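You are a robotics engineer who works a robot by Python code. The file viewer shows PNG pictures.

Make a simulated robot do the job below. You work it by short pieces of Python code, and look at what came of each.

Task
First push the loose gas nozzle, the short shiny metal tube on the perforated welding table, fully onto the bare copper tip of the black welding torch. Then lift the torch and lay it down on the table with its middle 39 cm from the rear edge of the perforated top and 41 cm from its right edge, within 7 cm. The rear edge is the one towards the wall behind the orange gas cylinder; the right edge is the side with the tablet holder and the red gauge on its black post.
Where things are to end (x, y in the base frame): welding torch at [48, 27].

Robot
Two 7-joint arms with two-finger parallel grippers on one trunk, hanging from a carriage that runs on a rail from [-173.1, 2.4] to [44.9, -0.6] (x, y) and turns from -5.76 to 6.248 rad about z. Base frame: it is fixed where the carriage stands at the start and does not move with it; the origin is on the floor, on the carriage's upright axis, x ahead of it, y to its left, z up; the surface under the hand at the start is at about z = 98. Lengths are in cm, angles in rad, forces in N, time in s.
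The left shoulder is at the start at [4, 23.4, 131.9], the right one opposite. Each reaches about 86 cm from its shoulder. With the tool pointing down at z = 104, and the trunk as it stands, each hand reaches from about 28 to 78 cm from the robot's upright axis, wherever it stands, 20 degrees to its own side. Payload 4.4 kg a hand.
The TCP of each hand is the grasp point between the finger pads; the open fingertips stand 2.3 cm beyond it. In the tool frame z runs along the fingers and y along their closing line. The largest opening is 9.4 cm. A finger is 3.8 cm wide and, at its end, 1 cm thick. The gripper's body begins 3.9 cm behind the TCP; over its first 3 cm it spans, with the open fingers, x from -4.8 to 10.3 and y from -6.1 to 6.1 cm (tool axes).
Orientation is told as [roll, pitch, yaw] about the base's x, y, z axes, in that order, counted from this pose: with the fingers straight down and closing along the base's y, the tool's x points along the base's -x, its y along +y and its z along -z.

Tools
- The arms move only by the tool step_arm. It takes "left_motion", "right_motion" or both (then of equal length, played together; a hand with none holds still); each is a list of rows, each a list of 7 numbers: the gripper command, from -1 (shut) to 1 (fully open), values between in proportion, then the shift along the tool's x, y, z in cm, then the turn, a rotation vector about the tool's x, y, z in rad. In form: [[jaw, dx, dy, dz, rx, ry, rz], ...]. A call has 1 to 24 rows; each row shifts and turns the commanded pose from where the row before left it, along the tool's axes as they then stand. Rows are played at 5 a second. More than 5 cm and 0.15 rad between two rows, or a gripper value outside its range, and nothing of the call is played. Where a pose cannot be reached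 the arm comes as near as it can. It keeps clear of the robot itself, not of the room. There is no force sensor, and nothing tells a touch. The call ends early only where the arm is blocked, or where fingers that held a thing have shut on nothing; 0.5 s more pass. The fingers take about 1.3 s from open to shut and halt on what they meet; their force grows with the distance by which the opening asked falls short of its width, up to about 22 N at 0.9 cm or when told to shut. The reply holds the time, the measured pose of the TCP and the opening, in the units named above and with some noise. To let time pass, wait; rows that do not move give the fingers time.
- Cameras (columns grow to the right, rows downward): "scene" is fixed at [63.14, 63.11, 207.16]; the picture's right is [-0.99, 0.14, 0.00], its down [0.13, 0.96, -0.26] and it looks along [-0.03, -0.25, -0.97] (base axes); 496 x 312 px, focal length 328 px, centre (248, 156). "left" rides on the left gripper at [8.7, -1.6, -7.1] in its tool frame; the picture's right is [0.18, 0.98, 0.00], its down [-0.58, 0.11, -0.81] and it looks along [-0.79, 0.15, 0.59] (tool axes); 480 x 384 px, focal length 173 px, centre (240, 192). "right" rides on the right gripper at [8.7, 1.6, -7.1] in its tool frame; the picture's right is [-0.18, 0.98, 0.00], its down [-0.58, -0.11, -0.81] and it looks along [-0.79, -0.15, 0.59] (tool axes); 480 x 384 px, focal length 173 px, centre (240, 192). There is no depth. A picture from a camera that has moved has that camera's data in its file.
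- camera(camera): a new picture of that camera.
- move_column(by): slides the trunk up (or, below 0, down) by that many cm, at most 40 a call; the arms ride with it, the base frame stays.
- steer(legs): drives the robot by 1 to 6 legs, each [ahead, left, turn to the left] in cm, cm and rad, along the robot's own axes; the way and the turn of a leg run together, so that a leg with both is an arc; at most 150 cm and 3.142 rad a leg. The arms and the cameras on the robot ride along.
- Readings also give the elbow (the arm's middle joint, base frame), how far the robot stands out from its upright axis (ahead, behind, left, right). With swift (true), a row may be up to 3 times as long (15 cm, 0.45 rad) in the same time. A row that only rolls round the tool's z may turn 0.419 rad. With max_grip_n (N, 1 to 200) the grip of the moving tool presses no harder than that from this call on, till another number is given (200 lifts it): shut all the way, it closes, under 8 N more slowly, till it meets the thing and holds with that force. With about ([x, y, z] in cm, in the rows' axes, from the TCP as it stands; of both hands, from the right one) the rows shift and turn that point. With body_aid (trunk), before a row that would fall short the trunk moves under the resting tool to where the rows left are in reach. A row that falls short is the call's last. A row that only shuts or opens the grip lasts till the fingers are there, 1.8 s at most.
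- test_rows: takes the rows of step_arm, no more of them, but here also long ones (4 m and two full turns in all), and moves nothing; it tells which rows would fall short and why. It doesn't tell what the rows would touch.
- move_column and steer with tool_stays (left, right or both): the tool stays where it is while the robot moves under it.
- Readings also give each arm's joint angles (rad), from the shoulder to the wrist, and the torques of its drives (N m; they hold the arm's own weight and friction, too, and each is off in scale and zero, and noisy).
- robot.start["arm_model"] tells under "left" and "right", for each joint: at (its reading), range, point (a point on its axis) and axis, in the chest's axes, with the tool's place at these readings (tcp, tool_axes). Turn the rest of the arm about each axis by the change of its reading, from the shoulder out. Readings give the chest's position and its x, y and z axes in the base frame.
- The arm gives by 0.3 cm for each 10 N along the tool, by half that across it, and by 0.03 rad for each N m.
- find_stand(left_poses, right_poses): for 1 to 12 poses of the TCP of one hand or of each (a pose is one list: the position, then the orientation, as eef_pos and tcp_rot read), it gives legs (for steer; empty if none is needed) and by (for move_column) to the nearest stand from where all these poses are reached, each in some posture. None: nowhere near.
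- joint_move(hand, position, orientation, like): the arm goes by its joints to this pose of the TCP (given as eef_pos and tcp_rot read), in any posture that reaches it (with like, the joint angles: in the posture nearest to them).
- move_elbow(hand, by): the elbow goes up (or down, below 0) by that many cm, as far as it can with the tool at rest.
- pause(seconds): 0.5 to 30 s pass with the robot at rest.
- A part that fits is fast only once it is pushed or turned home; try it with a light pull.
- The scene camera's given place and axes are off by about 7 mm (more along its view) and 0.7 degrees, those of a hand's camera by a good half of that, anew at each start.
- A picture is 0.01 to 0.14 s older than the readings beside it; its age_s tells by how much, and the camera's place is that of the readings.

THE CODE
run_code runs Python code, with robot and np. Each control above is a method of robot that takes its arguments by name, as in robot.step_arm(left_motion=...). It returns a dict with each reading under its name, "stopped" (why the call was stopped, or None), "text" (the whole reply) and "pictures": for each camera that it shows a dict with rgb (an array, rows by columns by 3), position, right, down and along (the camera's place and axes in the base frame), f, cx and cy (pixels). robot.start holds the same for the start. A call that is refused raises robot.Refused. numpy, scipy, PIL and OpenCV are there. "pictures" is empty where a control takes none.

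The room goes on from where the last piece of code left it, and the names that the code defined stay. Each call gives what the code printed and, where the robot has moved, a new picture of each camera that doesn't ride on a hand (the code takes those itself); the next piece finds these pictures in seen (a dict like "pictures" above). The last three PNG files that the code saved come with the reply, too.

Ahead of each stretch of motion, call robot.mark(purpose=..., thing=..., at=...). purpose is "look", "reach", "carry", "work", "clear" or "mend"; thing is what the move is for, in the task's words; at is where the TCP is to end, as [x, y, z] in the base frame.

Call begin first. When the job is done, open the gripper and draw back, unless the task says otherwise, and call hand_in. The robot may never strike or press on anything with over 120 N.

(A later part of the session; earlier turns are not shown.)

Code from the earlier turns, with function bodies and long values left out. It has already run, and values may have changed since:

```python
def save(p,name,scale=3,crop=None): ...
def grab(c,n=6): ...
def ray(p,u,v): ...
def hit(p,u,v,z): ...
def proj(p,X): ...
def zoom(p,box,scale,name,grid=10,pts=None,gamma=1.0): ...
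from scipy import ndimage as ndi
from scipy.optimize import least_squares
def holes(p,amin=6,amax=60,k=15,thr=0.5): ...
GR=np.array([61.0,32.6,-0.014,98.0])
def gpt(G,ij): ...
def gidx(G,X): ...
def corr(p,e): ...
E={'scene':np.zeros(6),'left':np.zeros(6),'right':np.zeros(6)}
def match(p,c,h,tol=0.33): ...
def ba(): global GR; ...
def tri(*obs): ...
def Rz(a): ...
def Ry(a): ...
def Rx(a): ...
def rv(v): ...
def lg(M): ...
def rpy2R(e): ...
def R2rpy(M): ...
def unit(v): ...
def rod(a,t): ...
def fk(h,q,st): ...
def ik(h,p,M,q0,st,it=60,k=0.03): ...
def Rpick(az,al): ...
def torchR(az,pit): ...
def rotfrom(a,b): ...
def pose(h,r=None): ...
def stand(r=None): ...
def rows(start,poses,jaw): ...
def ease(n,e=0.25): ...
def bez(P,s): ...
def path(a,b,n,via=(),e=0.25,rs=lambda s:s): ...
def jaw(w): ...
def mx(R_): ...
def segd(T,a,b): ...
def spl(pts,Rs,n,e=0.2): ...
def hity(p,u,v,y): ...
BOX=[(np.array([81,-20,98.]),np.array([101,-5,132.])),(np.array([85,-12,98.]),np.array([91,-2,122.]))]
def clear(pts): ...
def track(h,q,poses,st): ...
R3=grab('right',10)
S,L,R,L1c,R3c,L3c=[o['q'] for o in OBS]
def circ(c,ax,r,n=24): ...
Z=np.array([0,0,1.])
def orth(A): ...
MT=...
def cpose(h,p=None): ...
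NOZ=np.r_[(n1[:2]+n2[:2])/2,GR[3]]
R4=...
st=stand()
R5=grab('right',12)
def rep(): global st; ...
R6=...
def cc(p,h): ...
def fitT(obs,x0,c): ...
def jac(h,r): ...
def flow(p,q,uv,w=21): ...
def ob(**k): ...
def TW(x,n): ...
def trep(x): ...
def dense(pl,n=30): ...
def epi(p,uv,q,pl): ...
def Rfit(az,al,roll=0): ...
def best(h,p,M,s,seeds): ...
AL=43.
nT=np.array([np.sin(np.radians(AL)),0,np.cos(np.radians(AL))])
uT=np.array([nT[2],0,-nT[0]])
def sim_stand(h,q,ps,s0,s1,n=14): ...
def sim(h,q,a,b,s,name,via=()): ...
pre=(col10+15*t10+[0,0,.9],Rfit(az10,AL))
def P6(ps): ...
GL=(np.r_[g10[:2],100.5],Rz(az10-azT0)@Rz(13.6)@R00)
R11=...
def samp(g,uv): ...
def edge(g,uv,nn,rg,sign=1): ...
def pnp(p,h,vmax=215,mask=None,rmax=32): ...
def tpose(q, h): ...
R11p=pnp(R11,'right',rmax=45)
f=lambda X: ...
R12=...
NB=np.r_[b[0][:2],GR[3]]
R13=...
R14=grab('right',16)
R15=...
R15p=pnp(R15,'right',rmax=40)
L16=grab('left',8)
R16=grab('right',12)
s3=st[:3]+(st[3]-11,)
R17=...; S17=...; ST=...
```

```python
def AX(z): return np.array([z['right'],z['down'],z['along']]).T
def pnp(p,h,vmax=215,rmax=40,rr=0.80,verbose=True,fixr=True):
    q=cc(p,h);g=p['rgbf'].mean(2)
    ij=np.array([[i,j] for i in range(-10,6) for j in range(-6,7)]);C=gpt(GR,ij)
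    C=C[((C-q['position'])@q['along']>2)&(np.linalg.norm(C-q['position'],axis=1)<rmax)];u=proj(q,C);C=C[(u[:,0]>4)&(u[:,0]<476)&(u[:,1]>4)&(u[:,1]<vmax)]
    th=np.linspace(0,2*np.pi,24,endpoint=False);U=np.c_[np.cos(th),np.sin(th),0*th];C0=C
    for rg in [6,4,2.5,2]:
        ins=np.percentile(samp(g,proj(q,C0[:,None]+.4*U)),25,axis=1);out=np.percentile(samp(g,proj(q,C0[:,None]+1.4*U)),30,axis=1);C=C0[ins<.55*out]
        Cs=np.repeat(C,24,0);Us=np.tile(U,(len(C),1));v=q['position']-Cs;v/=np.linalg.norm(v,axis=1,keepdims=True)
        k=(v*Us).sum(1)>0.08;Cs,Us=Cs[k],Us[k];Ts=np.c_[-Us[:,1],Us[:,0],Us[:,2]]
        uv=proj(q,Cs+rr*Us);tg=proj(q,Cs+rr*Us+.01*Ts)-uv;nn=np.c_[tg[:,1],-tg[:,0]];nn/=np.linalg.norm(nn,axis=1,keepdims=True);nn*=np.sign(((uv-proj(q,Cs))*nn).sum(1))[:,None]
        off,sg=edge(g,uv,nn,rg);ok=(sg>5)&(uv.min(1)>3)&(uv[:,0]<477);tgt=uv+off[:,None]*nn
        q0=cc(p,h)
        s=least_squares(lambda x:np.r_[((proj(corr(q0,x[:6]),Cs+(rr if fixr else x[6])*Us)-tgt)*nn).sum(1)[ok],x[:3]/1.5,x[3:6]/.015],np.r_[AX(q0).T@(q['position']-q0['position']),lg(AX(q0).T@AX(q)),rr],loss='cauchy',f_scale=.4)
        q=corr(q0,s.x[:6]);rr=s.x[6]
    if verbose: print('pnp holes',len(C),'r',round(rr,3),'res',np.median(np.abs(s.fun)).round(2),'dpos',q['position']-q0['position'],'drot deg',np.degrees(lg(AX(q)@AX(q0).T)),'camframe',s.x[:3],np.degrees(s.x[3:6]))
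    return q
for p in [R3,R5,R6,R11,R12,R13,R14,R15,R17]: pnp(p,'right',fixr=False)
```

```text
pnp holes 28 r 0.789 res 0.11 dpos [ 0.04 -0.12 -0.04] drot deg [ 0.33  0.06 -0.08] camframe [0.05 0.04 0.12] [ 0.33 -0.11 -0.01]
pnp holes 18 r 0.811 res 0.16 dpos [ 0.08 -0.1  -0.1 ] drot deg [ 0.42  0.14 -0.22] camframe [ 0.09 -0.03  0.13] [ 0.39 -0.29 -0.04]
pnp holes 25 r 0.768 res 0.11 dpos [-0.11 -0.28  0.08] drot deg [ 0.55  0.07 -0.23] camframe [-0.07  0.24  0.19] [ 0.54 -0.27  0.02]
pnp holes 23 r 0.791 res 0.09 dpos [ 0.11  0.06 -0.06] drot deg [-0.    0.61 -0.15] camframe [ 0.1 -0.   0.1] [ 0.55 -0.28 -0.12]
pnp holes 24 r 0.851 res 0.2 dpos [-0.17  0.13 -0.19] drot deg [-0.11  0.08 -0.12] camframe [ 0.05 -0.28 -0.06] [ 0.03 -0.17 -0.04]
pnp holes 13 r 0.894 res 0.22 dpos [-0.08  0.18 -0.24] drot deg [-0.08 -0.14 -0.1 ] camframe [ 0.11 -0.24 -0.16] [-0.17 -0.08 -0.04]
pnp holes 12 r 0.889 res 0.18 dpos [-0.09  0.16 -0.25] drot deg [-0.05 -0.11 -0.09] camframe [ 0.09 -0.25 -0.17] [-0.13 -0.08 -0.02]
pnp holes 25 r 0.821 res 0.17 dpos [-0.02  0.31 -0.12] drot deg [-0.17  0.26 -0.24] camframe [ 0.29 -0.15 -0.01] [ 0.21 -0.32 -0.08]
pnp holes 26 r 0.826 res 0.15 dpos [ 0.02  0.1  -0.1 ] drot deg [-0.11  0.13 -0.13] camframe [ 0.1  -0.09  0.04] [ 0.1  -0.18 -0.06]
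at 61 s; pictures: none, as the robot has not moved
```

```python
def lin(p): return 255*(p['rgbf']/255.)**2.2
def pnp(p,h,vmax=215,rmax=40,rr=0.90,verbose=True):
    q=cc(p,h);g0=p['rgbf'].mean(2);g=lin(p).mean(2);bias=0
    ij=np.array([[i,j] for i in range(-10,6) for j in range(-6,7)]);C=gpt(GR,ij)
    C=C[((C-q['position'])@q['along']>2)&(np.linalg.norm(C-q['position'],axis=1)<rmax)];u=proj(q,C);C=C[(u[:,0]>4)&(u[:,0]<476)&(u[:,1]>4)&(u[:,1]<vmax)]
    th=np.linspace(0,2*np.pi,24,endpoint=False);U=np.c_[np.cos(th),np.sin(th),0*th];C0=C
    for rg in [6,4,3,2.5]:
        ins=np.percentile(samp(g0,proj(q,C0[:,None]+.4*U)),25,axis=1);out=np.percentile(samp(g0,proj(q,C0[:,None]+1.4*U)),30,axis=1);C=C0[ins<.55*out]
        Cs=np.repeat(C,24,0);Us=np.tile(U,(len(C),1));v=q['position']-Cs;v/=np.linalg.norm(v,axis=1,keepdims=True)
        k=(v*Us).sum(1)>0.08;Cs,Us=Cs[k],Us[k];Ts=np.c_[-Us[:,1],Us[:,0],Us[:,2]]
        uv=proj(q,Cs+rr*Us);tg=proj(q,Cs+rr*Us+.01*Ts)-uv;nn=np.c_[tg[:,1],-tg[:,0]];nn/=np.linalg.norm(nn,axis=1,keepdims=True);nn*=np.sign(((uv-proj(q,Cs))*nn).sum(1))[:,None]
        off,sg=edge(g,uv,nn,rg);ok=(sg>0)&(edge(g0,uv,nn,rg)[1]>5)&(uv.min(1)>3)&(uv[:,0]<477);tgt=uv+off[:,None]*nn
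        q0=cc(p,h)
        s=least_squares(lambda x:np.r_[((proj(corr(q0,x[:6]),Cs+rr*Us)-tgt)*nn).sum(1)[ok]-x[6],x[:3]/1.5,x[3:6]/.015],np.r_[AX(q0).T@(q['position']-q0['position']),lg(AX(q0).T@AX(q)),bias],loss='cauchy',f_scale=.4)
        q=corr(q0,s.x[:6]);bias=s.x[6]
    if verbose: print('pnp holes',len(C),'bias',round(bias,2),'res',np.median(np.abs(s.fun)).round(2),'dpos',q['position']-q0['position'],'drot',np.degrees(lg(AX(q)@AX(q0).T)),'camframe',s.x[:3],np.degrees(s.x[3:6]))
    return q
VS=[R3,R5,R6,R11,R12,R13,R14,R15,R17];QS=[pnp(p,'right') for p in VS]
```

```text
pnp holes 28 bias 0.42 res 0.11 dpos [ 0.02  0.1  -0.07] drot [-0.19  0.01 -0.03] camframe [ 0.01 -0.12 -0.04] [-0.19 -0.03  0.01]
pnp holes 19 bias 0.66 res 0.13 dpos [ 0.05  0.05 -0.12] drot [-0.19  0.08 -0.1 ] camframe [ 0.04 -0.13  0.03] [-0.2  -0.11  0.02]
pnp holes 26 bias 0.47 res 0.12 dpos [-0.1   0.07 -0.01] drot [-0.18  0.11 -0.16] camframe [-0.11 -0.04 -0.04] [-0.19 -0.18  0.03]
pnp holes 23 bias 0.36 res 0.1 dpos [-0.22  0.2  -0.08] drot [-0.28 -0.01 -0.13] camframe [ 0.08 -0.24 -0.18] [-0.13 -0.25 -0.12]
pnp holes 24 bias 0.5 res 0.16 dpos [-0.24  0.15 -0.17] drot [-0.22 -0.24 -0.1 ] camframe [ 0.04 -0.3  -0.12] [-0.3  -0.15 -0.03]
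pnp holes 11 bias 1.65 res 0.06 dpos [-0.12  0.21 -0.23] drot [-0.41 -0.9  -0.19] camframe [ 0.12 -0.23 -0.21] [-1.   -0.05 -0.09]
pnp holes 9 bias 1.79 res 0.03 dpos [-0.08  0.18 -0.13] drot [-0.12 -0.36 -0.24] camframe [ 0.12 -0.14 -0.15] [-0.41 -0.19 -0.02]
pnp holes 25 bias 0.37 res 0.1 dpos [-0.21  0.32 -0.16] drot [-0.23 -0.24 -0.2 ] camframe [ 0.27 -0.27 -0.16] [-0.29 -0.25 -0.08]
pnp holes 26 bias 0.35 res 0.12 dpos [-0.16  0.12 -0.13] drot [-0.18 -0.33 -0.09] camframe [ 0.09 -0.2  -0.1 ] [-0.36 -0.13 -0.07]
at 61 s; pictures: none, as the robot has not moved
```

```python
import inspect
E['right']=E['right']+np.r_[.06,-.17,-.09,np.radians([-.24,-.16,-.04])]
def pnp(p,h,vmax=215,rmax=40,rr=0.885,bias=.3,verbose=True):
    q=cc(p,h);g0=p['rgbf'].mean(2);g=lin(p).mean(2)
    ij=np.array([[i,j] for i in range(-10,6) for j in range(-6,7)]);C=gpt(GR,ij)
    C=C[((C-q['position'])@q['along']>2)&(np.linalg.norm(C-q['position'],axis=1)<rmax)];u=proj(q,C);C=C[(u[:,0]>4)&(u[:,0]<476)&(u[:,1]>4)&(u[:,1]<vmax)]
    th=np.linspace(0,2*np.pi,24,endpoint=False);U=np.c_[np.cos(th),np.sin(th),0*th];C0=C
    for rg in [6,4,3,2.5]:
        ins=np.percentile(samp(g0,proj(q,C0[:,None]+.4*U)),25,axis=1);out=np.percentile(samp(g0,proj(q,C0[:,None]+1.4*U)),30,axis=1);C=C0[ins<.55*out]
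        Cs=np.repeat(C,24,0);Us=np.tile(U,(len(C),1));v=q['position']-Cs;v/=np.linalg.norm(v,axis=1,keepdims=True)
        k=(v*Us).sum(1)>0.08;Cs,Us=Cs[k],Us[k];Ts=np.c_[-Us[:,1],Us[:,0],Us[:,2]]
        uv=proj(q,Cs+rr*Us);tg=proj(q,Cs+rr*Us+.01*Ts)-uv;nn=np.c_[tg[:,1],-tg[:,0]];nn/=np.linalg.norm(nn,axis=1,keepdims=True);nn*=np.sign(((uv-proj(q,Cs))*nn).sum(1))[:,None]
        off,sg=edge(g,uv,nn,rg);ok=(sg>0)&(edge(g0,uv,nn,rg)[1]>5)&(uv.min(1)>3)&(uv[:,0]<477);tgt=uv+off[:,None]*nn
        q0=cc(p,h)
        s=least_squares(lambda x:np.r_[((proj(corr(q0,x[:6]),Cs+rr*Us)-tgt)*nn).sum(1)[ok]-bias,x[:3]/1.,x[3:6]/.012],np.r_[AX(q0).T@(q['position']-q0['position']),lg(AX(q0).T@AX(q))],loss='cauchy',f_scale=.4)
        q=corr(q0,s.x[:6])
    if verbose: print('pnp holes',len(C),'res',np.median(np.abs(s.fun)).round(2),'dpos',q['position']-q0['position'],'drot',np.degrees(lg(AX(q)@AX(q0).T)))
    return q
R3p,R5p,R6p,R11p,R12p,R13p,R14p,R15p,R17p=[pnp(p,'right') for p in VS]
# camera in the tool frame
def toolcam(p,h='right'):
    q=dict(p);q['position']=MT[h][0].copy();q['right'],q['down'],q['along']=MT[h][1].T;return corr(q,E[h])
Tc=toolcam(R13)
print('pad',[hity(Tc,*u,-1.93) for u in [(204,148),(218.5,181.5),(214.5,222)]],[hity(Tc,*u,-2.3) for u in [(199,149),(215,184)]])
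def sil(q,c,d,r,ss):
    X=c+np.array(ss)[:,None]*d;v=q['position']-c;v=v-(v@d)*d;Ld=np.linalg.norm(v);v/=Ld;w=np.cross(d,v);ca=r/Ld;sa=np.sqrt(1-ca*ca)
    return np.r_[X+r*(ca*v+sa*w),X+r*(ca*v-sa*w)]
def arc(q,c,d,r,angs):
    v=q['position']-c;v=unit(v-(v@d)*d);w=np.cross(d,v);a=np.radians(angs)[:,None];return c+r*(np.cos(a)*v+np.sin(a)*w)
def cedge(p,uv,nn,rg):
    s=np.arange(-rg,rg+.01,.25);G=lin(p)**.5*16
    d=np.sqrt(sum(ndi.gaussian_filter1d(samp(G[...,c],uv[:,None]+s[None,:,None]*nn[:,None]),2,axis=1,order=1)**2 for c in range(3)))*4
    k=d[:,1:-1].argmax(1)+1;i=np.arange(len(k));y0,y1,y2=d[i,k-1],d[i,k],d[i,k+1]
    return uv+(s[k]+.25*np.clip((y0-y2)/(2*(y0-2*y1+y2)-1e-9),-1,1))[:,None]*nn,np.where((k>1)&(k<len(s)-2),y1,0)
def siledges(q,c,d,r,ss,rg=2.5):
    uv=proj(q,sil(q,c,d,r,ss));tg=proj(q,sil(q,c,d,r,np.array(ss)+.01))-uv;nn=np.c_[tg[:,1],-tg[:,0]];nn/=np.linalg.norm(nn,axis=1,keepdims=True)
    t,sg=cedge(q,uv,nn,rg);return t,nn,sg>3
# nozzle radius from the free-standing nozzle, two distances
R4p=pnp(R4,'right')
for q,c,ss in [(R3p,NOZ,np.linspace(.5,4,12)),(R4p,NOZ,np.linspace(.5,4,12)),(R13p,NB,np.linspace(.5,4,12))]:
    t,nn,ok=siledges(q,c,Z,1.2,ss,3);w=unit(np.cross(Z,q['position']-c))
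    s=least_squares(lambda x:((proj(q,sil(q,c+x[1]*w,Z,x[0],ss))-t)*nn).sum(1)[ok],[1.2,0],loss='cauchy',f_scale=.3);print('r',s.x.round(3).tolist(),ok.sum(),np.median(np.abs(s.fun)).round(2))
for q in [R5p,R12p,R13p,R14p]: p,M=tpose(q,'right');print(p,np.degrees(R2rpy(M)))
print('top ring R5',hit(R5p,238.5,213,105.05),'R12',hit(R12p,238.5,213,105.05),'R3',hit(R3p,237.8,115.6,105.05),tri((R4p,242,213.4),(R3p,237.8,115.6)))
print('wire',tri((R15p,358.7,123.5),(R11p,408.5,34)),'cu end',tri((R15p,360.3,114.3),(R11p,408.3,16.5)))
zoom(S17,(160,180,220,215),20,'a.png');zoom(R17,(340,0,425,130),8,'b.png',gamma=.6)
```

```text
pnp holes 28 res 0.11 dpos [-0.04 -0.09  0.02] drot [ 0.09 -0.11  0.06]
pnp holes 18 res 0.12 dpos [-0.04 -0.14 -0.04] drot [ 0.14 -0.08  0.  ]
pnp holes 26 res 0.12 dpos [-0.18 -0.13  0.07] drot [ 0.11 -0.04 -0.06]
pnp holes 23 res 0.09 dpos [-0.09  0.06  0.02] drot [-0.04  0.16 -0.03]
pnp holes 24 res 0.16 dpos [-0.09  0.02 -0.07] drot [0.03 0.03 0.  ]
pnp holes 14 res 0.16 dpos [-0.04  0.1  -0.05] drot [-0.09 -0.02  0.03]
pnp holes 13 res 0.16 dpos [-0.06  0.08 -0.06] drot [-0.07 -0.01  0.02]
pnp holes 26 res 0.1 dpos [-0.04  0.23 -0.03] drot [-0.08  0.04 -0.07]
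pnp holes 26 res 0.12 dpos [0.01 0.03 0.  ] drot [-0.02 -0.06  0.03]
pad [array([ 2.32, -1.93,  1.75]), array([-0.95, -1.93,  1.64]), array([-0.92, -1.93, -1.87])] [array([ 2.26, -2.3 ,  1.8 ]), array([-1.21, -2.3 ,  1.66])]
pnp holes 16 res 0.14 dpos [-0.04 -0.14 -0.05] drot [ 0.16 -0.06 -0.  ]
r [1.203, -0.014] 24 0.15
r [1.226, -0.021] 24 0.16
r [1.219, 0.105] 24 0.11
[ 81.86  18.86 103.02] [ -0.18   0.13 -87.79]
[ 78.28  24.91 103.02] [  0.22   0.13 -11.97]
[ 77.3   25.03 102.2 ] [ -0.01 -43.22 -11.8 ]
[ 77.3   24.98 102.18] [  0.01 -43.23 -11.82]
top ring R5 [ 81.78  19.09 105.05] R12 [ 78.04  24.87 105.05] R3 [ 81.92  18.98 105.05] (array([ 81.92,  18.93, 104.97]), [0.01, 0.01])
wire (array([ 87.32,  48.36, 100.  ]), [0.0, 0.0]) cu end (array([ 85.23,  47.56, 100.61]), [0.03, 0.03])
at 61 s; pictures: a.png, b.png
```

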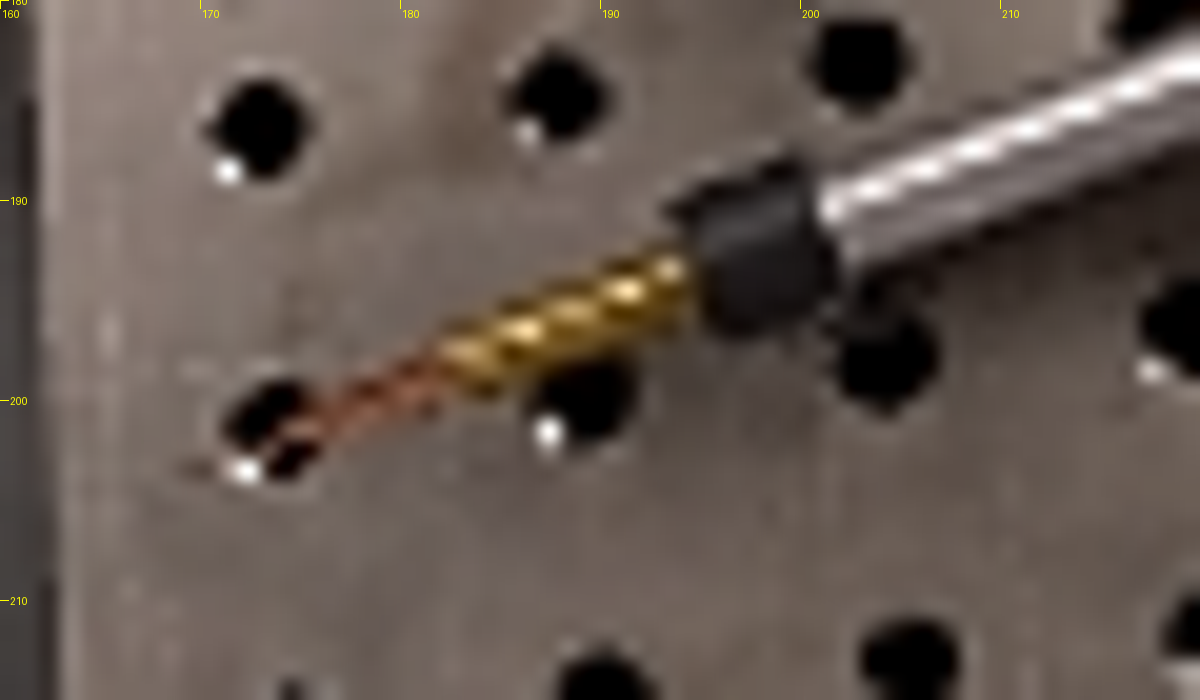

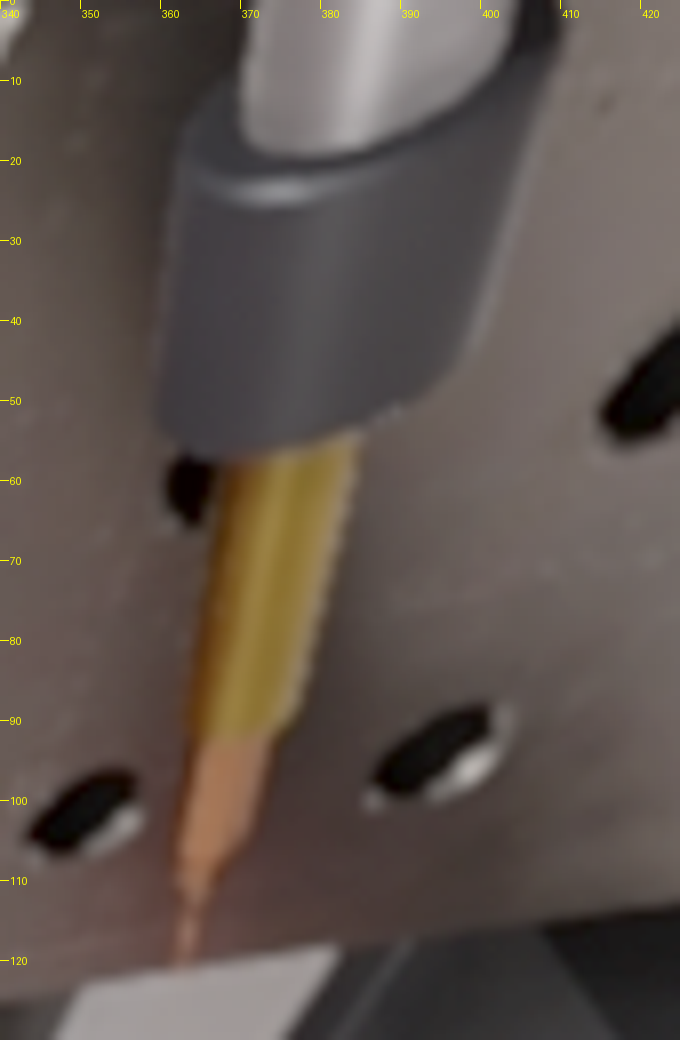

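```python
col=hit(S,194.1,193.4,100.55);tt=unit(hit(S,175,201.3,100.55)-hit(S,230,179.8,100.55));az=np.degrees(np.arctan2(tt[1],tt[0]));vv=np.cross(Z,tt);print(col,az)
ROLL=-10
MFit=Rfit(az,AL,ROLL);print(MFit@nT,MFit@uT)
BOX=BOX[:2]+[(np.array([92,58,90.]),np.array([121,66,124.]))]
b=cpose('right');V2=(col+9*tt-5.5*vv+3.2*Z,MFit);pre=(col+13.9*tt+.9*MFit@uT,MFit);home=(col+4*tt+.9*MFit@uT,MFit)
pr=path(b,V2,12,e=.25);rr=rows(b,pr,-1);print(mx(rr))
q=sim('right',np.array(ST['right_joint angles']),b,V2,st,'view');q=sim('right',q,V2,pre,st,'pre');print(fk('right',q,st)[2][5]);q=sim('right',q,pre,home,st,'home')
t=robot.test_rows(right_motion=rows(b,pr+[pre,home],-1))['text'];print(t)
if 'every row' in t and (MFit@uT)[1]<0:
    robot.mark(purpose='carry',thing='gas nozzle',at=[float(v) for v in pre[0]])
    ST=robot.step_arm(right_motion=rr);rep()
    R18=grab('right',16);S18=grab('scene',10);save(R18,'b.png',2.5);zoom(S18,(50,130,240,275),7,'a.png',gamma=.7)
```

```text
[ 78.81  46.01 100.55] 14.294066606773743
[-0.97 -0.25 -0.  ] [ 0.04 -0.17  0.98]
(np.float64(1.56), np.float64(0.107))
   view [ 1.21  1.35 -1.97  1.41 -0.5   1.04 -2.38] [101.9   19.97 136.81] {'clr': 8.0, 'end': 8.0, 'err': 0.0, 'mar': 0.16}
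   pre [ 1.14  1.14 -1.94  0.98 -0.38  1.24 -2.5 ] [ 98.06  25.94 133.15] {'clr': 1.6, 'end': 1.6, 'err': 0.0, 'mar': 0.51}
[104.28  50.36 112.31]
   home [ 1.2   1.2  -1.98  1.38 -0.47  0.94 -2.32] [ 99.28  24.6  134.78] {'clr': 1.7, 'end': 4.1, 'err': 0.0, 'mar': 0.51}
every row is in reach
stopped None t 64.1
left [51.62, 39.3, 100.58] [0.004, 0.004, -0.126] 4.91 
   q [1.325, -0.08, -2.037, 1.515, 1.321, -1.127, -0.096] 
   tau [16.87, -3.51, 7.59, 1.71, 0.21, 0.41, 0.0] elbow [22.41, 36.69, 131.46]
right [89.01, 42.83, 103.88] [0.259, 0.801, 0.436] 2.42 
   q [1.168, 1.358, -1.915, 1.412, -0.52, 1.045, -2.37] 
   tau [12.54, 9.26, 9.54, 0.45, 0.64, 0.47, 0.14] elbow [101.97, 19.37, 136.73]
clear 8.1
at 64 s; pictures: scene, b.png, a.png
```

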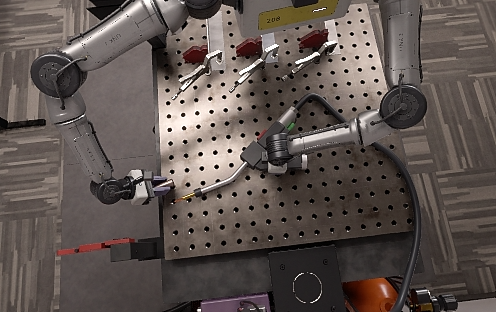

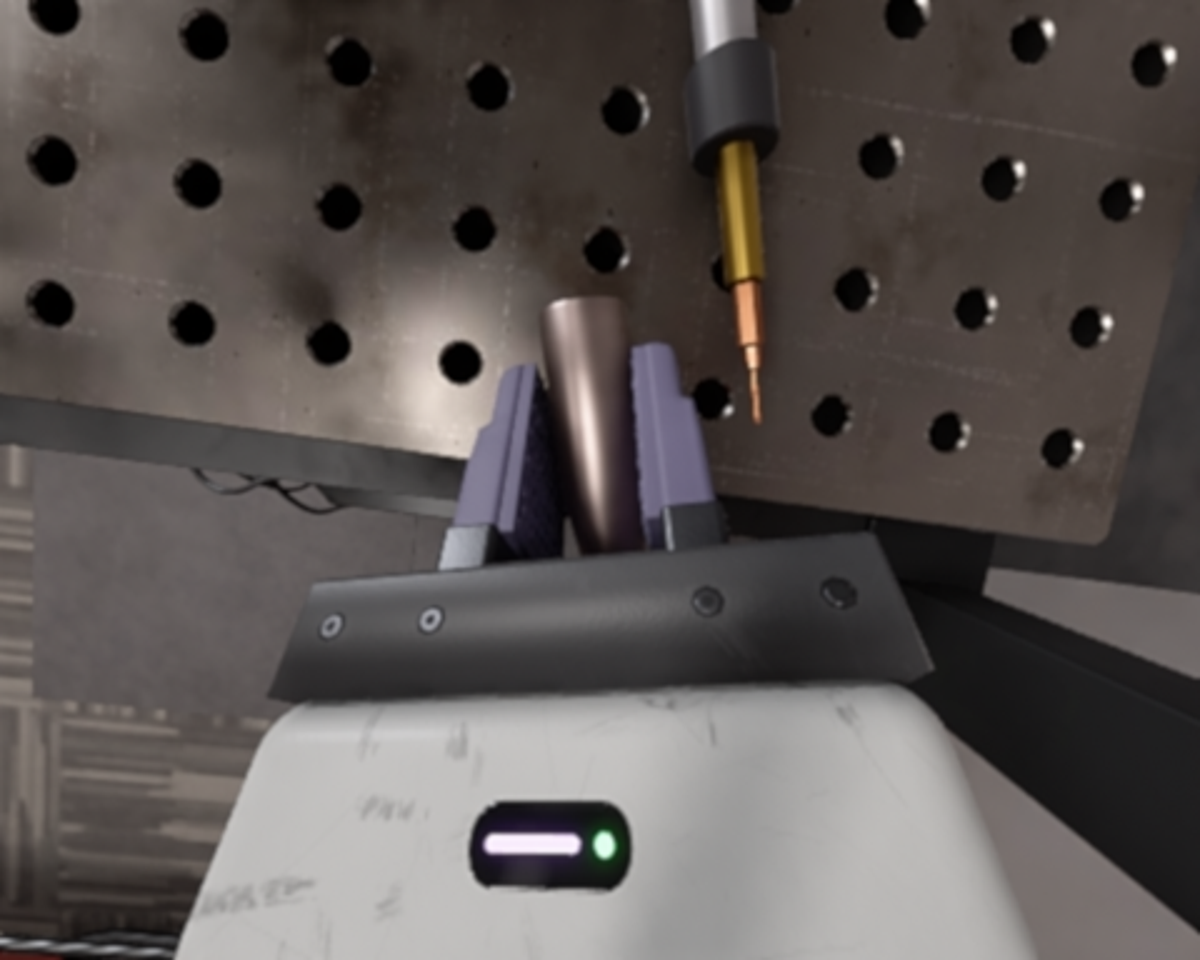

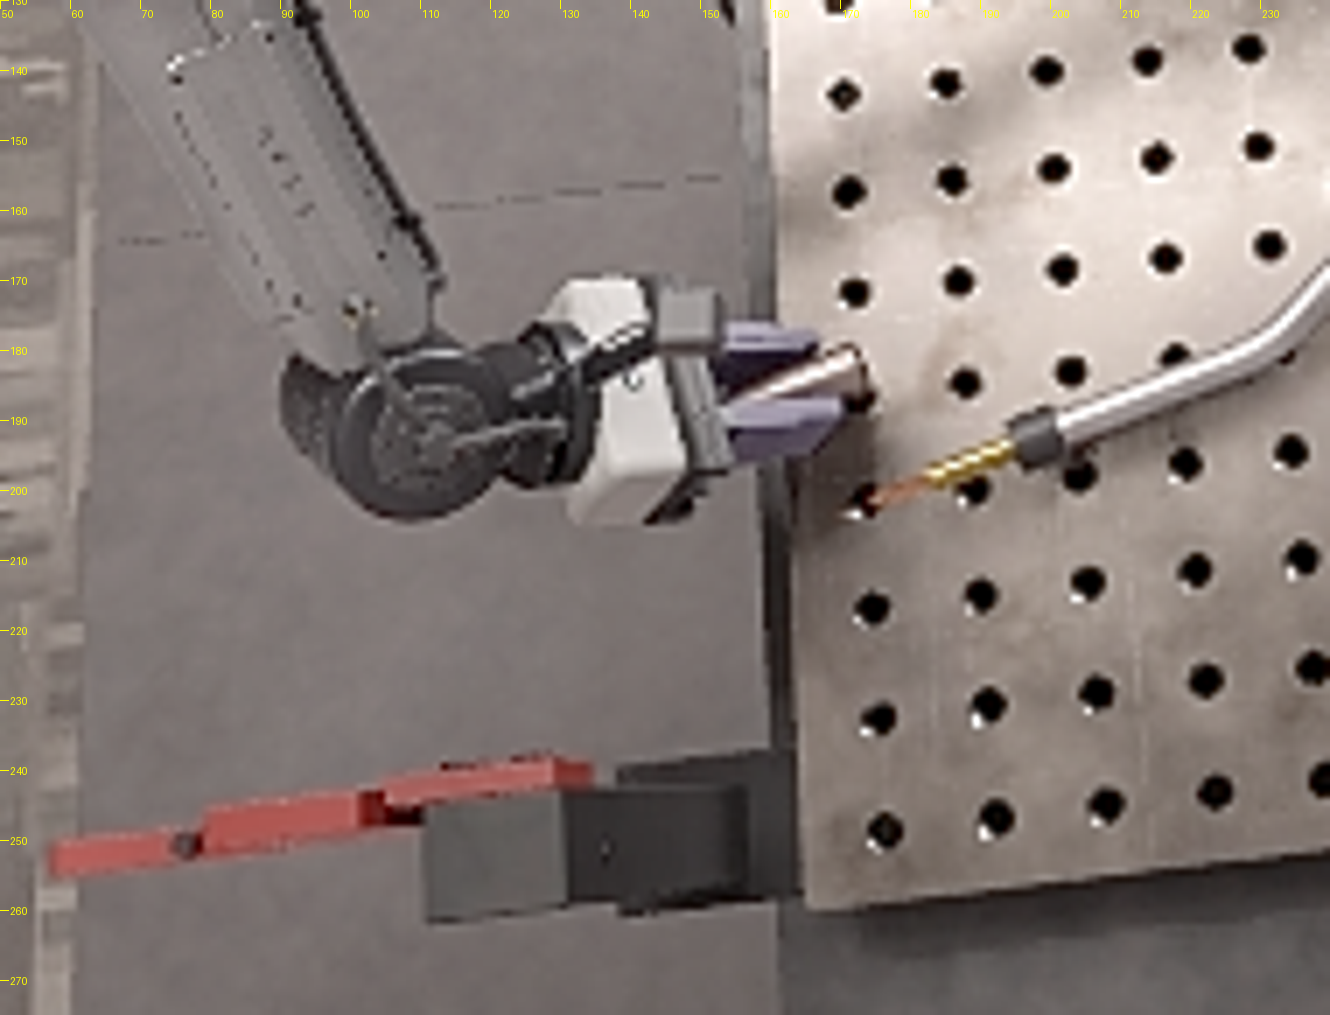

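```python
R18p=pnp(R18,'right')
zoom(R18,(255,0,335,180),7,'a.png',gamma=.7)
def axis(x): return col+x[0]*vv+x[1]*Z,unit(tt+x[2]*vv+x[3]*Z)
SEG=[np.linspace(-7,-3.6,8),np.linspace(-2.1,-.5,7),np.linspace(1.1,3.7,10),np.linspace(4.6,5.8,6)]
def fitaxis(views,x0):
    x=np.array(x0,float)
    for rg in [3.5,2,1.5]:
        c,d=axis(x);ED=[]
        for q in views:
            for k,ss in enumerate(SEG):
                t,nn,ok=siledges(q,c,d,x[4+k],ss,rg);ok&=(t.min(1)>3);ED.append((q,k,ss,t,nn,ok))
        def res(x):
            c,d=axis(x);return np.concatenate([((proj(q,sil(q,c,d,x[4+k],ss))-t)*nn).sum(1)[ok] for q,k,ss,t,nn,ok in ED]+[x[:4]/[3,3,.2,.2]])
        s=least_squares(res,x,loss='cauchy',f_scale=.3);x=s.x
    print('axis',x.round(3).tolist(),'res',np.median(np.abs(s.fun)).round(2),'sd',(.3*np.sqrt(np.diag(np.linalg.pinv(s.jac.T@s.jac))))[:4].round(3).tolist())
    return x
xa=fitaxis([R17p,R18p],[0,0,0,0,.95,1.35,.6,.38])
S18c=dict(S);S18c['rgbf']=S18['rgbf'];xb=fitaxis([R17p,R18p,S18c],xa)
c,d=axis(xa)
for n_,u1,u2,u3 in [('wire',(362.8,121),(303.3,169),(169,203.6)),('cu',(363.8,110.5),(301,146.8),(173.8,201.8))]:
    X,e=tri((R17p,*u1),(R18p,*u2));print(n_,X,e,(X-c)@np.c_[d,vv,Z])
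def model(q,c,d,x): return np.concatenate([sil(q,c,d,x[4+k],ss) for k,ss in enumerate(SEG)]+[arc(q,c+s*d,d,x[4+k],np.linspace(-80,80,9)) for s,k in [(0,1),(-2.4,1),(4.1,2)]])
zoom(R18,(255,0,335,180),7,'a.png',gamma=.7,pts=proj(R18p,model(R18p,c,d,xa)));zoom(R17,(340,0,425,130),8,'b.png',gamma=.6,pts=proj(R17p,model(R17p,c,d,xa)))
# nozzle in the hand
def nozfit(p,rn=1.215):
    q=toolcam(p);x=np.zeros(4);ss=np.linspace(.35,1.7,8);Y=np.array([0,1.,0])
    def ax(x): return 4.3*nT+(x[1]-.9)*uT+x[0]*Y,-unit(nT+x[2]*Y+x[3]*uT)
    for rg in [3,1.5]:
        t,nn,ok=siledges(q,*ax(x),rn,ss,rg);ok&=~((t[:,0]>245)&(t[:,1]>137))
        s=least_squares(lambda x:np.r_[((proj(q,sil(q,*ax(x),rn,ss))-t)*nn).sum(1)[ok],x[2]/.03,x[3]/.005],x,loss='cauchy',f_scale=.3);x=s.x
    print('noz',x.round(3).tolist(),ok.sum());return ax(x)
for p in [R14,R15,R17,R18]: cn,dn=nozfit(p)
q=toolcam(R18);zoom(R18,(195,105,285,230),9,'c.png',gamma=.6,pts=proj(q,np.r_[sil(q,cn,dn,1.215,np.linspace(0,4.6,10)),arc(q,cn,dn,1.215,np.linspace(-80,80,9))]))
p,M=tpose(R14p,'right');print(M.T@np.array([0,0,-1.]),nT,[(M.T@(np.array(B)-p))@np.c_[nT,uT] for B in [(78.04,24.87,97.81),(78.2,24.97,97.81)]])
```

```text
pnp holes 28 res 0.14 dpos [-0.01 -0.06 -0.24] drot [-0.03  0.22  0.1 ]
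axis [-0.091, 0.585, -0.003, 0.012, 0.814, 1.243, 0.587, 0.249] res 0.2 sd [0.115, 0.264, 0.019, 0.044]
axis [-0.152, 0.718, 0.038, -0.08, 0.819, 1.23, 0.588, 0.264] res 0.35 sd [0.023, 0.054, 0.005, 0.013]
wire [ 86.94  48.32 100.43] [0.01, 0.01] [ 8.44  0.32 -0.7 ]
cu [ 85.17  47.73 100.58] [0.06, 0.06] [ 6.57  0.19 -0.56]
noz [-0.064, 0.202, -0.001, 0.0] 12
noz [-0.142, -1.515, -0.001, 0.0] 10
noz [-0.135, -1.485, -0.001, 0.0] 10
noz [-0.247, -0.537, -0.005, 0.0] 11
[ 0.68 -0.    0.73] [0.68 0.   0.73] [array([ 4.38, -0.73]), array([ 4.38, -0.87])]
at 64 s; pictures: a.png, b.png, c.png
```

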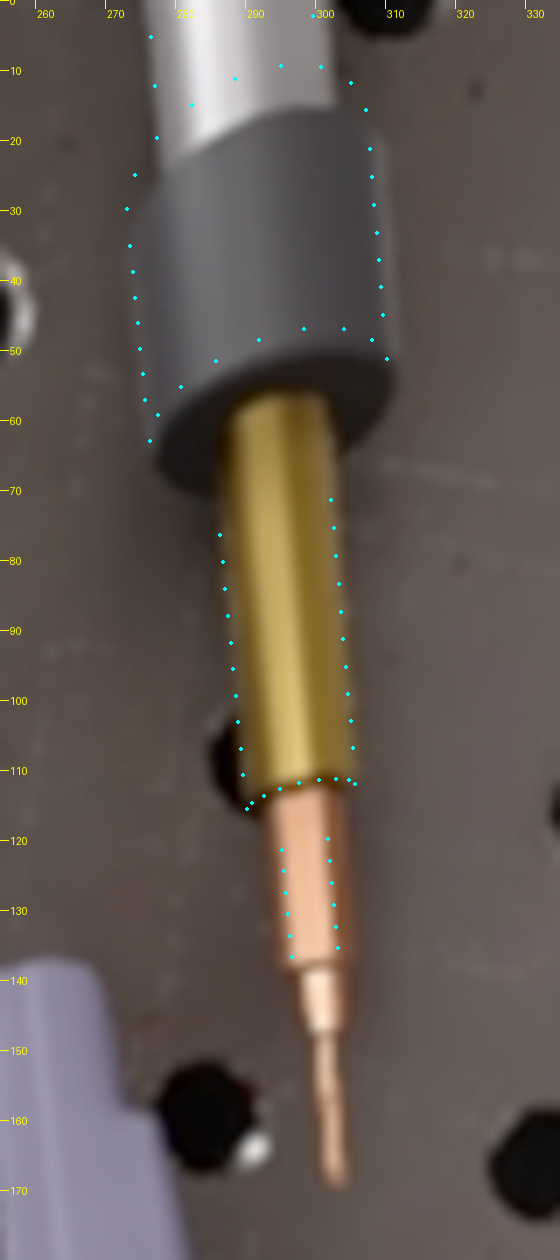

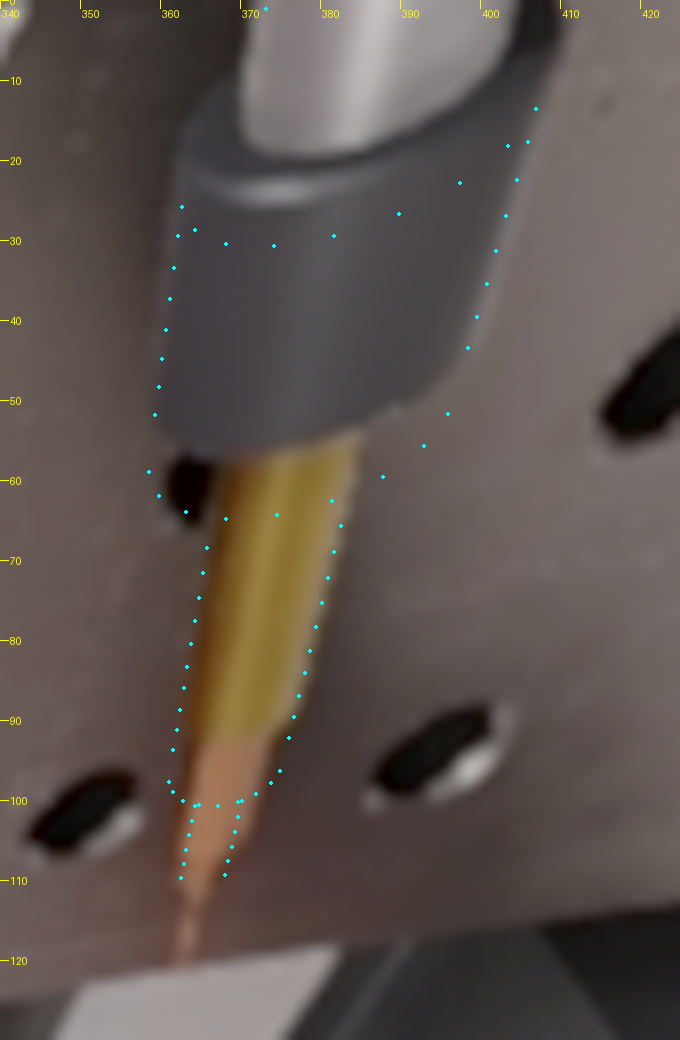

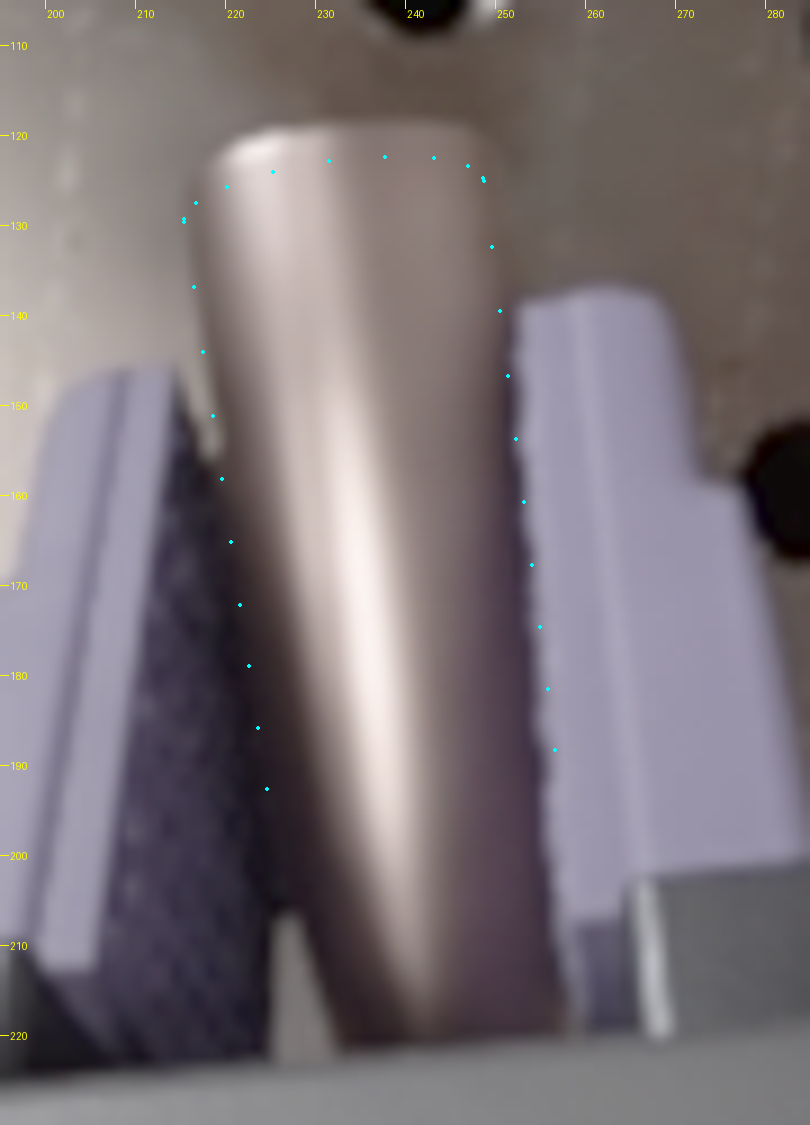

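```python
SEG=[np.linspace(-6,-3.6,6),np.linspace(-2.0,-.5,7),np.linspace(1.2,3.5,10)]
ARCS=[(7,1),(8,1),(9,2)];ANG=np.linspace(-55,55,9)
def pts_of(q,x):
    c,d=axis(x);P_=[];N_=[]
    for k,ss in enumerate(SEG):
        a=proj(q,sil(q,c,d,x[4+k],ss));P_.append(a);N_.append(proj(q,sil(q,c,d,x[4+k],ss+.01))-a)
    for j,k in ARCS:
        a=proj(q,arc(q,c+x[j]*d,d,x[4+k]-(.04 if k==1 else 0),ANG));P_.append(a);N_.append(proj(q,arc(q,c+x[j]*d,d,x[4+k]-(.04 if k==1 else 0),ANG+1))-a)
    tg=np.concatenate(N_);nn=np.c_[tg[:,1],-tg[:,0]];return np.concatenate(P_),nn/np.linalg.norm(nn,axis=1,keepdims=True)
def fitaxis(views,x0,pt=()):
    x=np.array(x0,float)
    for rg in [3,2,1.5]:
        ED=[]
        for q in views:
            uv,nn=pts_of(q,x);t,sg=cedge(q,uv,nn,rg);ED.append((q,t,nn,(sg>3)&(t.min(1)>3)))
        def res(x):
            c,d=axis(x)
            return np.concatenate([((pts_of(q,x)[0]-t)*nn).sum(1)[ok] for q,t,nn,ok in ED]+[(x-x0)/3]+[proj(q,c+x[10]*d)-uv for q,uv in pt for _ in range(4)])
        s=least_squares(res,x,loss='cauchy',f_scale=.4);x=s.x
    c,d=axis(x)
    print('axis',x.round(3).tolist(),'res',np.median(np.abs(s.fun)).round(2),'sd',(.4*np.sqrt(np.diag(np.linalg.pinv(s.jac.T@s.jac))))[:4].round(3).tolist(),c+x[7]*d,c+x[9]*d)
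    return x
PT=[(R17p,(363.8,110.5)),(R18p,(301,147.5))]
x0=np.array([.05,.1,0,0,.85,1.3,.6,.05,-2.35,3.9,6.6])
xa=fitaxis([R17p,R18p],x0,PT);xa2=fitaxis([R17p,R18p],x0)
zoom(R18,(255,0,335,180),7,'a.png',gamma=.7,pts=pts_of(R18p,xa)[0]);zoom(R17,(340,0,425,130),8,'b.png',gamma=.6,pts=pts_of(R17p,xa)[0])
c,d=axis(xa);zoom(S18,(160,170,245,215),14,'c.png',pts=np.r_[pts_of(S18c,xa)[0],proj(S,sil(S,c,d,xa[4],np.linspace(-12,-7,6)))])
```

```text
axis [0.154, -0.041, 0.011, 0.008, 0.79, 1.331, 0.616, -0.198, -2.447, 3.828, 6.648] res 0.21 sd [0.007, 0.017, 0.003, 0.005] [ 78.58  46.11 100.51] [ 82.47  47.15 100.54]
axis [0.163, -0.055, 0.02, -0.005, 0.778, 1.329, 0.617, -0.21, -2.464, 3.988, 6.6] res 0.22 sd [0.007, 0.016, 0.003, 0.006] [ 78.57  46.11 100.5 ] [ 82.62  47.23 100.47]
at 64 s; pictures: a.png, b.png, c.png
```

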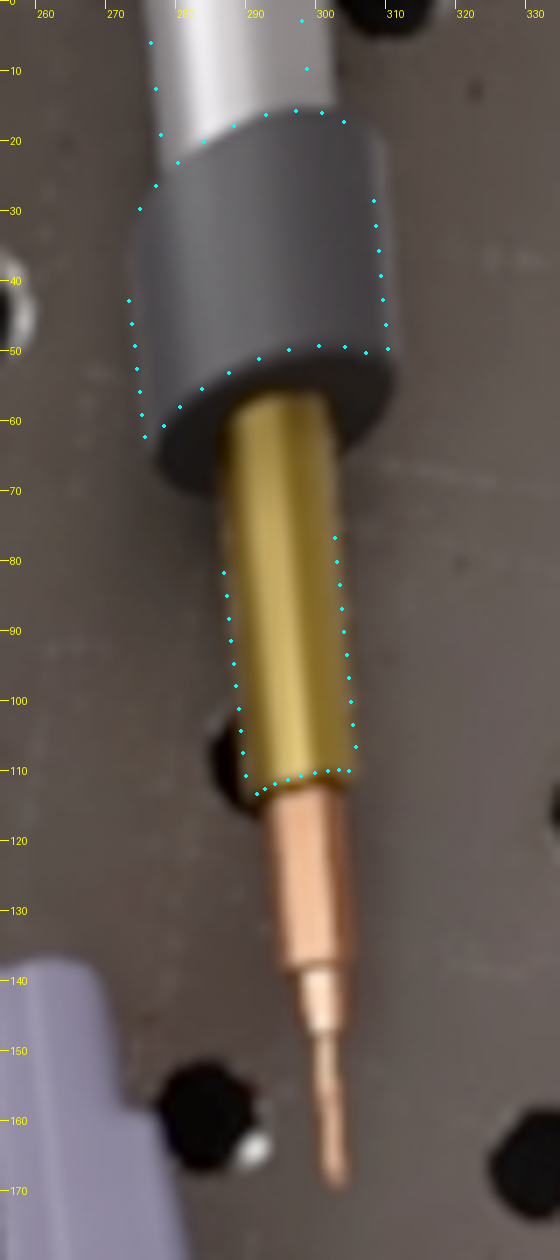

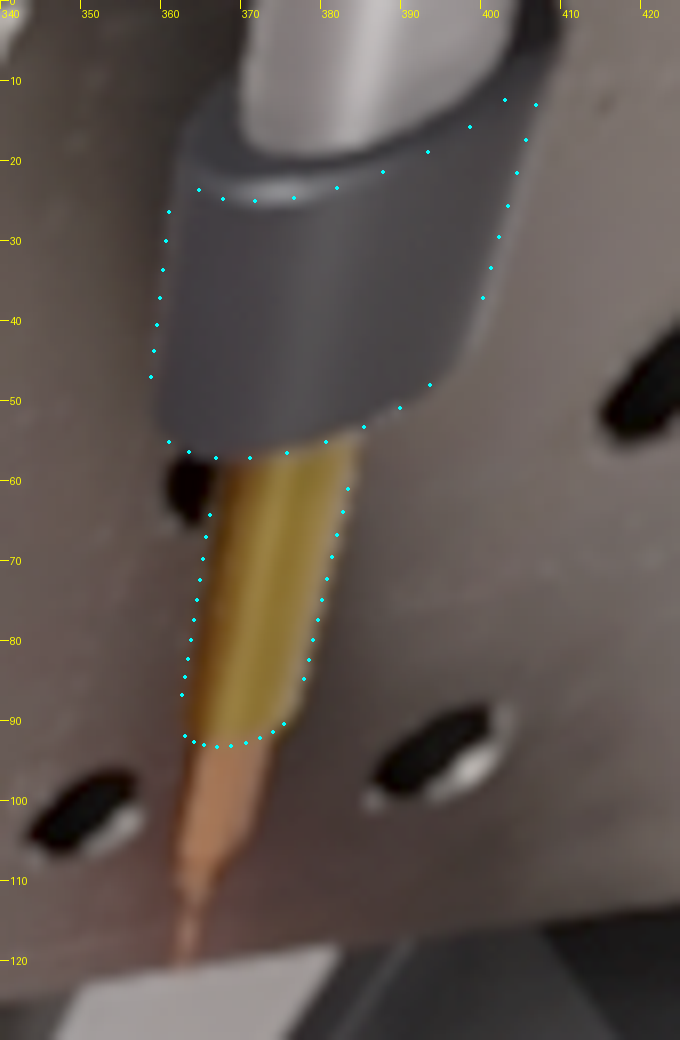

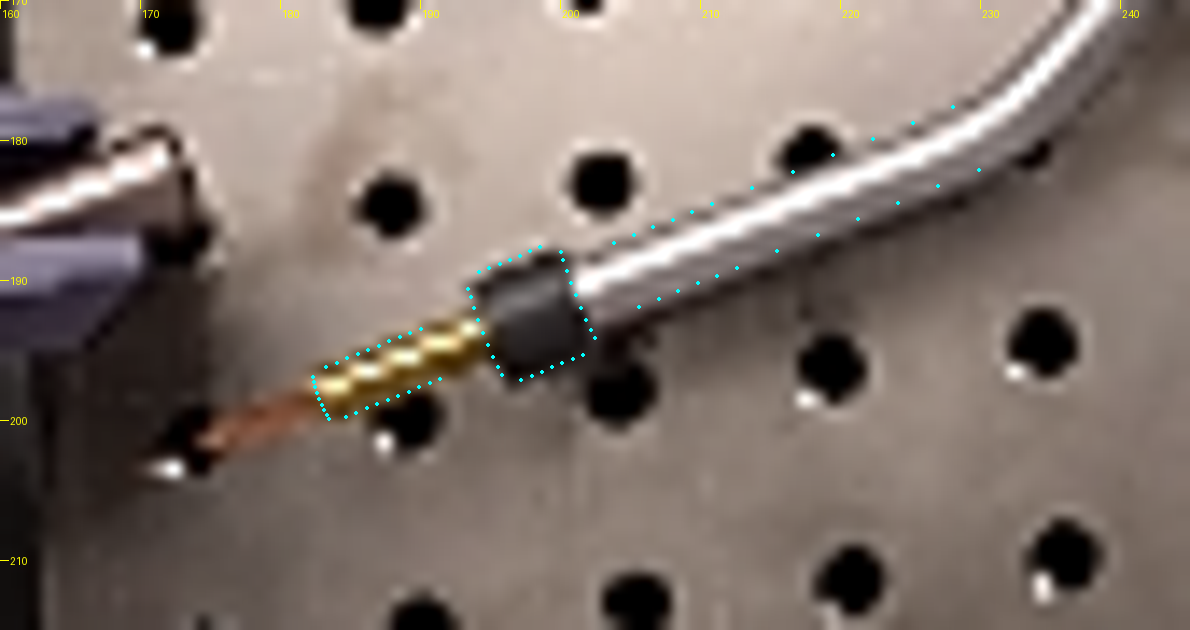

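```python
c,d=axis(xa);CF=c-.12*d;TD=d;Y=np.array([0,1.,0])
q=toolcam(R18)
for p_ in [R14,R15,R17]:
    g=p_['rgbf'].mean(2);print(g[130,212:223].round(0),g[130,245:256].round(0),g[150,214:224].round(0))
y0=least_squares(lambda y:proj(q,(4.45-y[1])*nT-.87*uT+y[0]*Y)-[233.5,130.5],[0,.3]).x;print(y0)
SK=4.45*nT-.87*uT+y0[0]*Y
def fitpose(s):
    M=rotfrom(MFit@nT,-TD)@MFit;return CF+s*TD-M@SK,M
b=tpose(R18p,'right');pre=fitpose(9.2);print(b[0],pre[0])
pr=path(b,pre,8,via=[pre[0]+.9*TD-4*vv+2*Z],e=.35);rr=rows(b,pr,-1);print(mx(rr))
print([((p+M@SK-CF)@np.c_[TD,vv,Z]).round(1).tolist() for p,M in pr])
t=robot.test_rows(right_motion=rr)['text'];print(t)
if 'every row' in t:
    robot.mark(purpose='carry',thing='gas nozzle',at=[float(v) for v in pre[0]])
    ST=robot.step_arm(right_motion=rr);rep();ST19=ST
    R19=grab('right',16);S19=grab('scene',10);R19p=pnp(R19,'right');zoom(S19,(50,150,240,275),7,'a.png',gamma=.7)
    def state(Rp,name):
        p,M=tpose(Rp,'right');sk=p+M@SK;n_=M@nT
        print('socket (along,left,up)',(sk-CF)@np.c_[TD,vv,Z]-np.array([0,TD@vv,TD[2]])*((sk-CF)@TD),'dir err deg',np.degrees((-n_-TD)@np.c_[vv,Z]))
        zoom(Rp,(165,0,305,225),5,name,gamma=.7,pts=proj(Rp,np.r_[sil(Rp,CF,TD,.61,np.linspace(0,4.05,5)),CF+np.linspace(4,8.5,10)[:,None]*TD,sil(Rp,sk,-n_,1.215,np.linspace(0,4.6,6)),arc(Rp,sk,-n_,1.215,np.linspace(-80,80,7)),arc(Rp,CF,TD,1.3,np.linspace(-80,80,7))]))
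        return p,M
    state(R19p,'b.png')
```

```text
[45. 46. 45. 42. 42. 46. 50. 54. 56. 58. 60.] [27. 26. 26. 25. 24. 26. 44. 66. 71. 71. 72.] [ 4. 19. 44. 56. 44. 27. 27. 33. 40. 46.]
[ 92.  93.  93.  81.  65.  63.  73.  87. 105. 126. 151.] [57. 53. 47. 42. 38. 38. 54. 73. 75. 72. 71.] [ 19.  30.  61.  76.  65.  50.  55.  72. 100. 140.]
[ 70.  70.  73.  68.  59.  59.  69.  84. 101. 122. 146.] [55. 51. 45. 39. 33. 31. 40. 54. 57. 56. 56.] [ 18.  24.  54.  71.  61.  46.  51.  68.  95. 135.]
[-0.09  0.49]
[ 88.96  42.99 103.65] [ 91.86  49.59 101.48]
(np.float64(1.48), np.float64(0.002))
[[5.3, -5.3, 2.2], [6.3, -4.9, 2.2], [7.6, -4.2, 1.9], [8.5, -3.3, 1.6], [9.1, -2.3, 1.2], [9.3, -1.2, 0.7], [9.3, -0.3, 0.3], [9.2, 0.1, 0.1]]
every row is in reach
stopped None t 66.1
left [51.62, 39.3, 100.58] [0.005, 0.003, -0.123] 4.91 
   q [1.326, -0.08, -2.035, 1.518, 1.323, -1.129, -0.094] 
   tau [16.29, -3.49, 7.87, 2.46, 0.2, 0.44, -0.01] elbow [22.56, 36.93, 131.54]
right [91.93, 49.4, 101.77] [0.248, 0.793, 0.436] 2.42 
   q [1.161, 1.145, -1.946, 1.007, -0.403, 1.227, -2.477] 
   tau [15.16, 8.76, 8.35, -1.34, 0.67, 0.58, 0.09] elbow [98.3, 26.06, 133.56]
clear 1.5
pnp holes 16 res 0.17 dpos [-0.    0.17 -0.12] drot [-0.1   0.12  0.02]
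socket (along,left,up) [9.14 0.01 0.03] dir err deg [-0.17 -0.02]
at 66 s; pictures: scene, a.png, b.png
```

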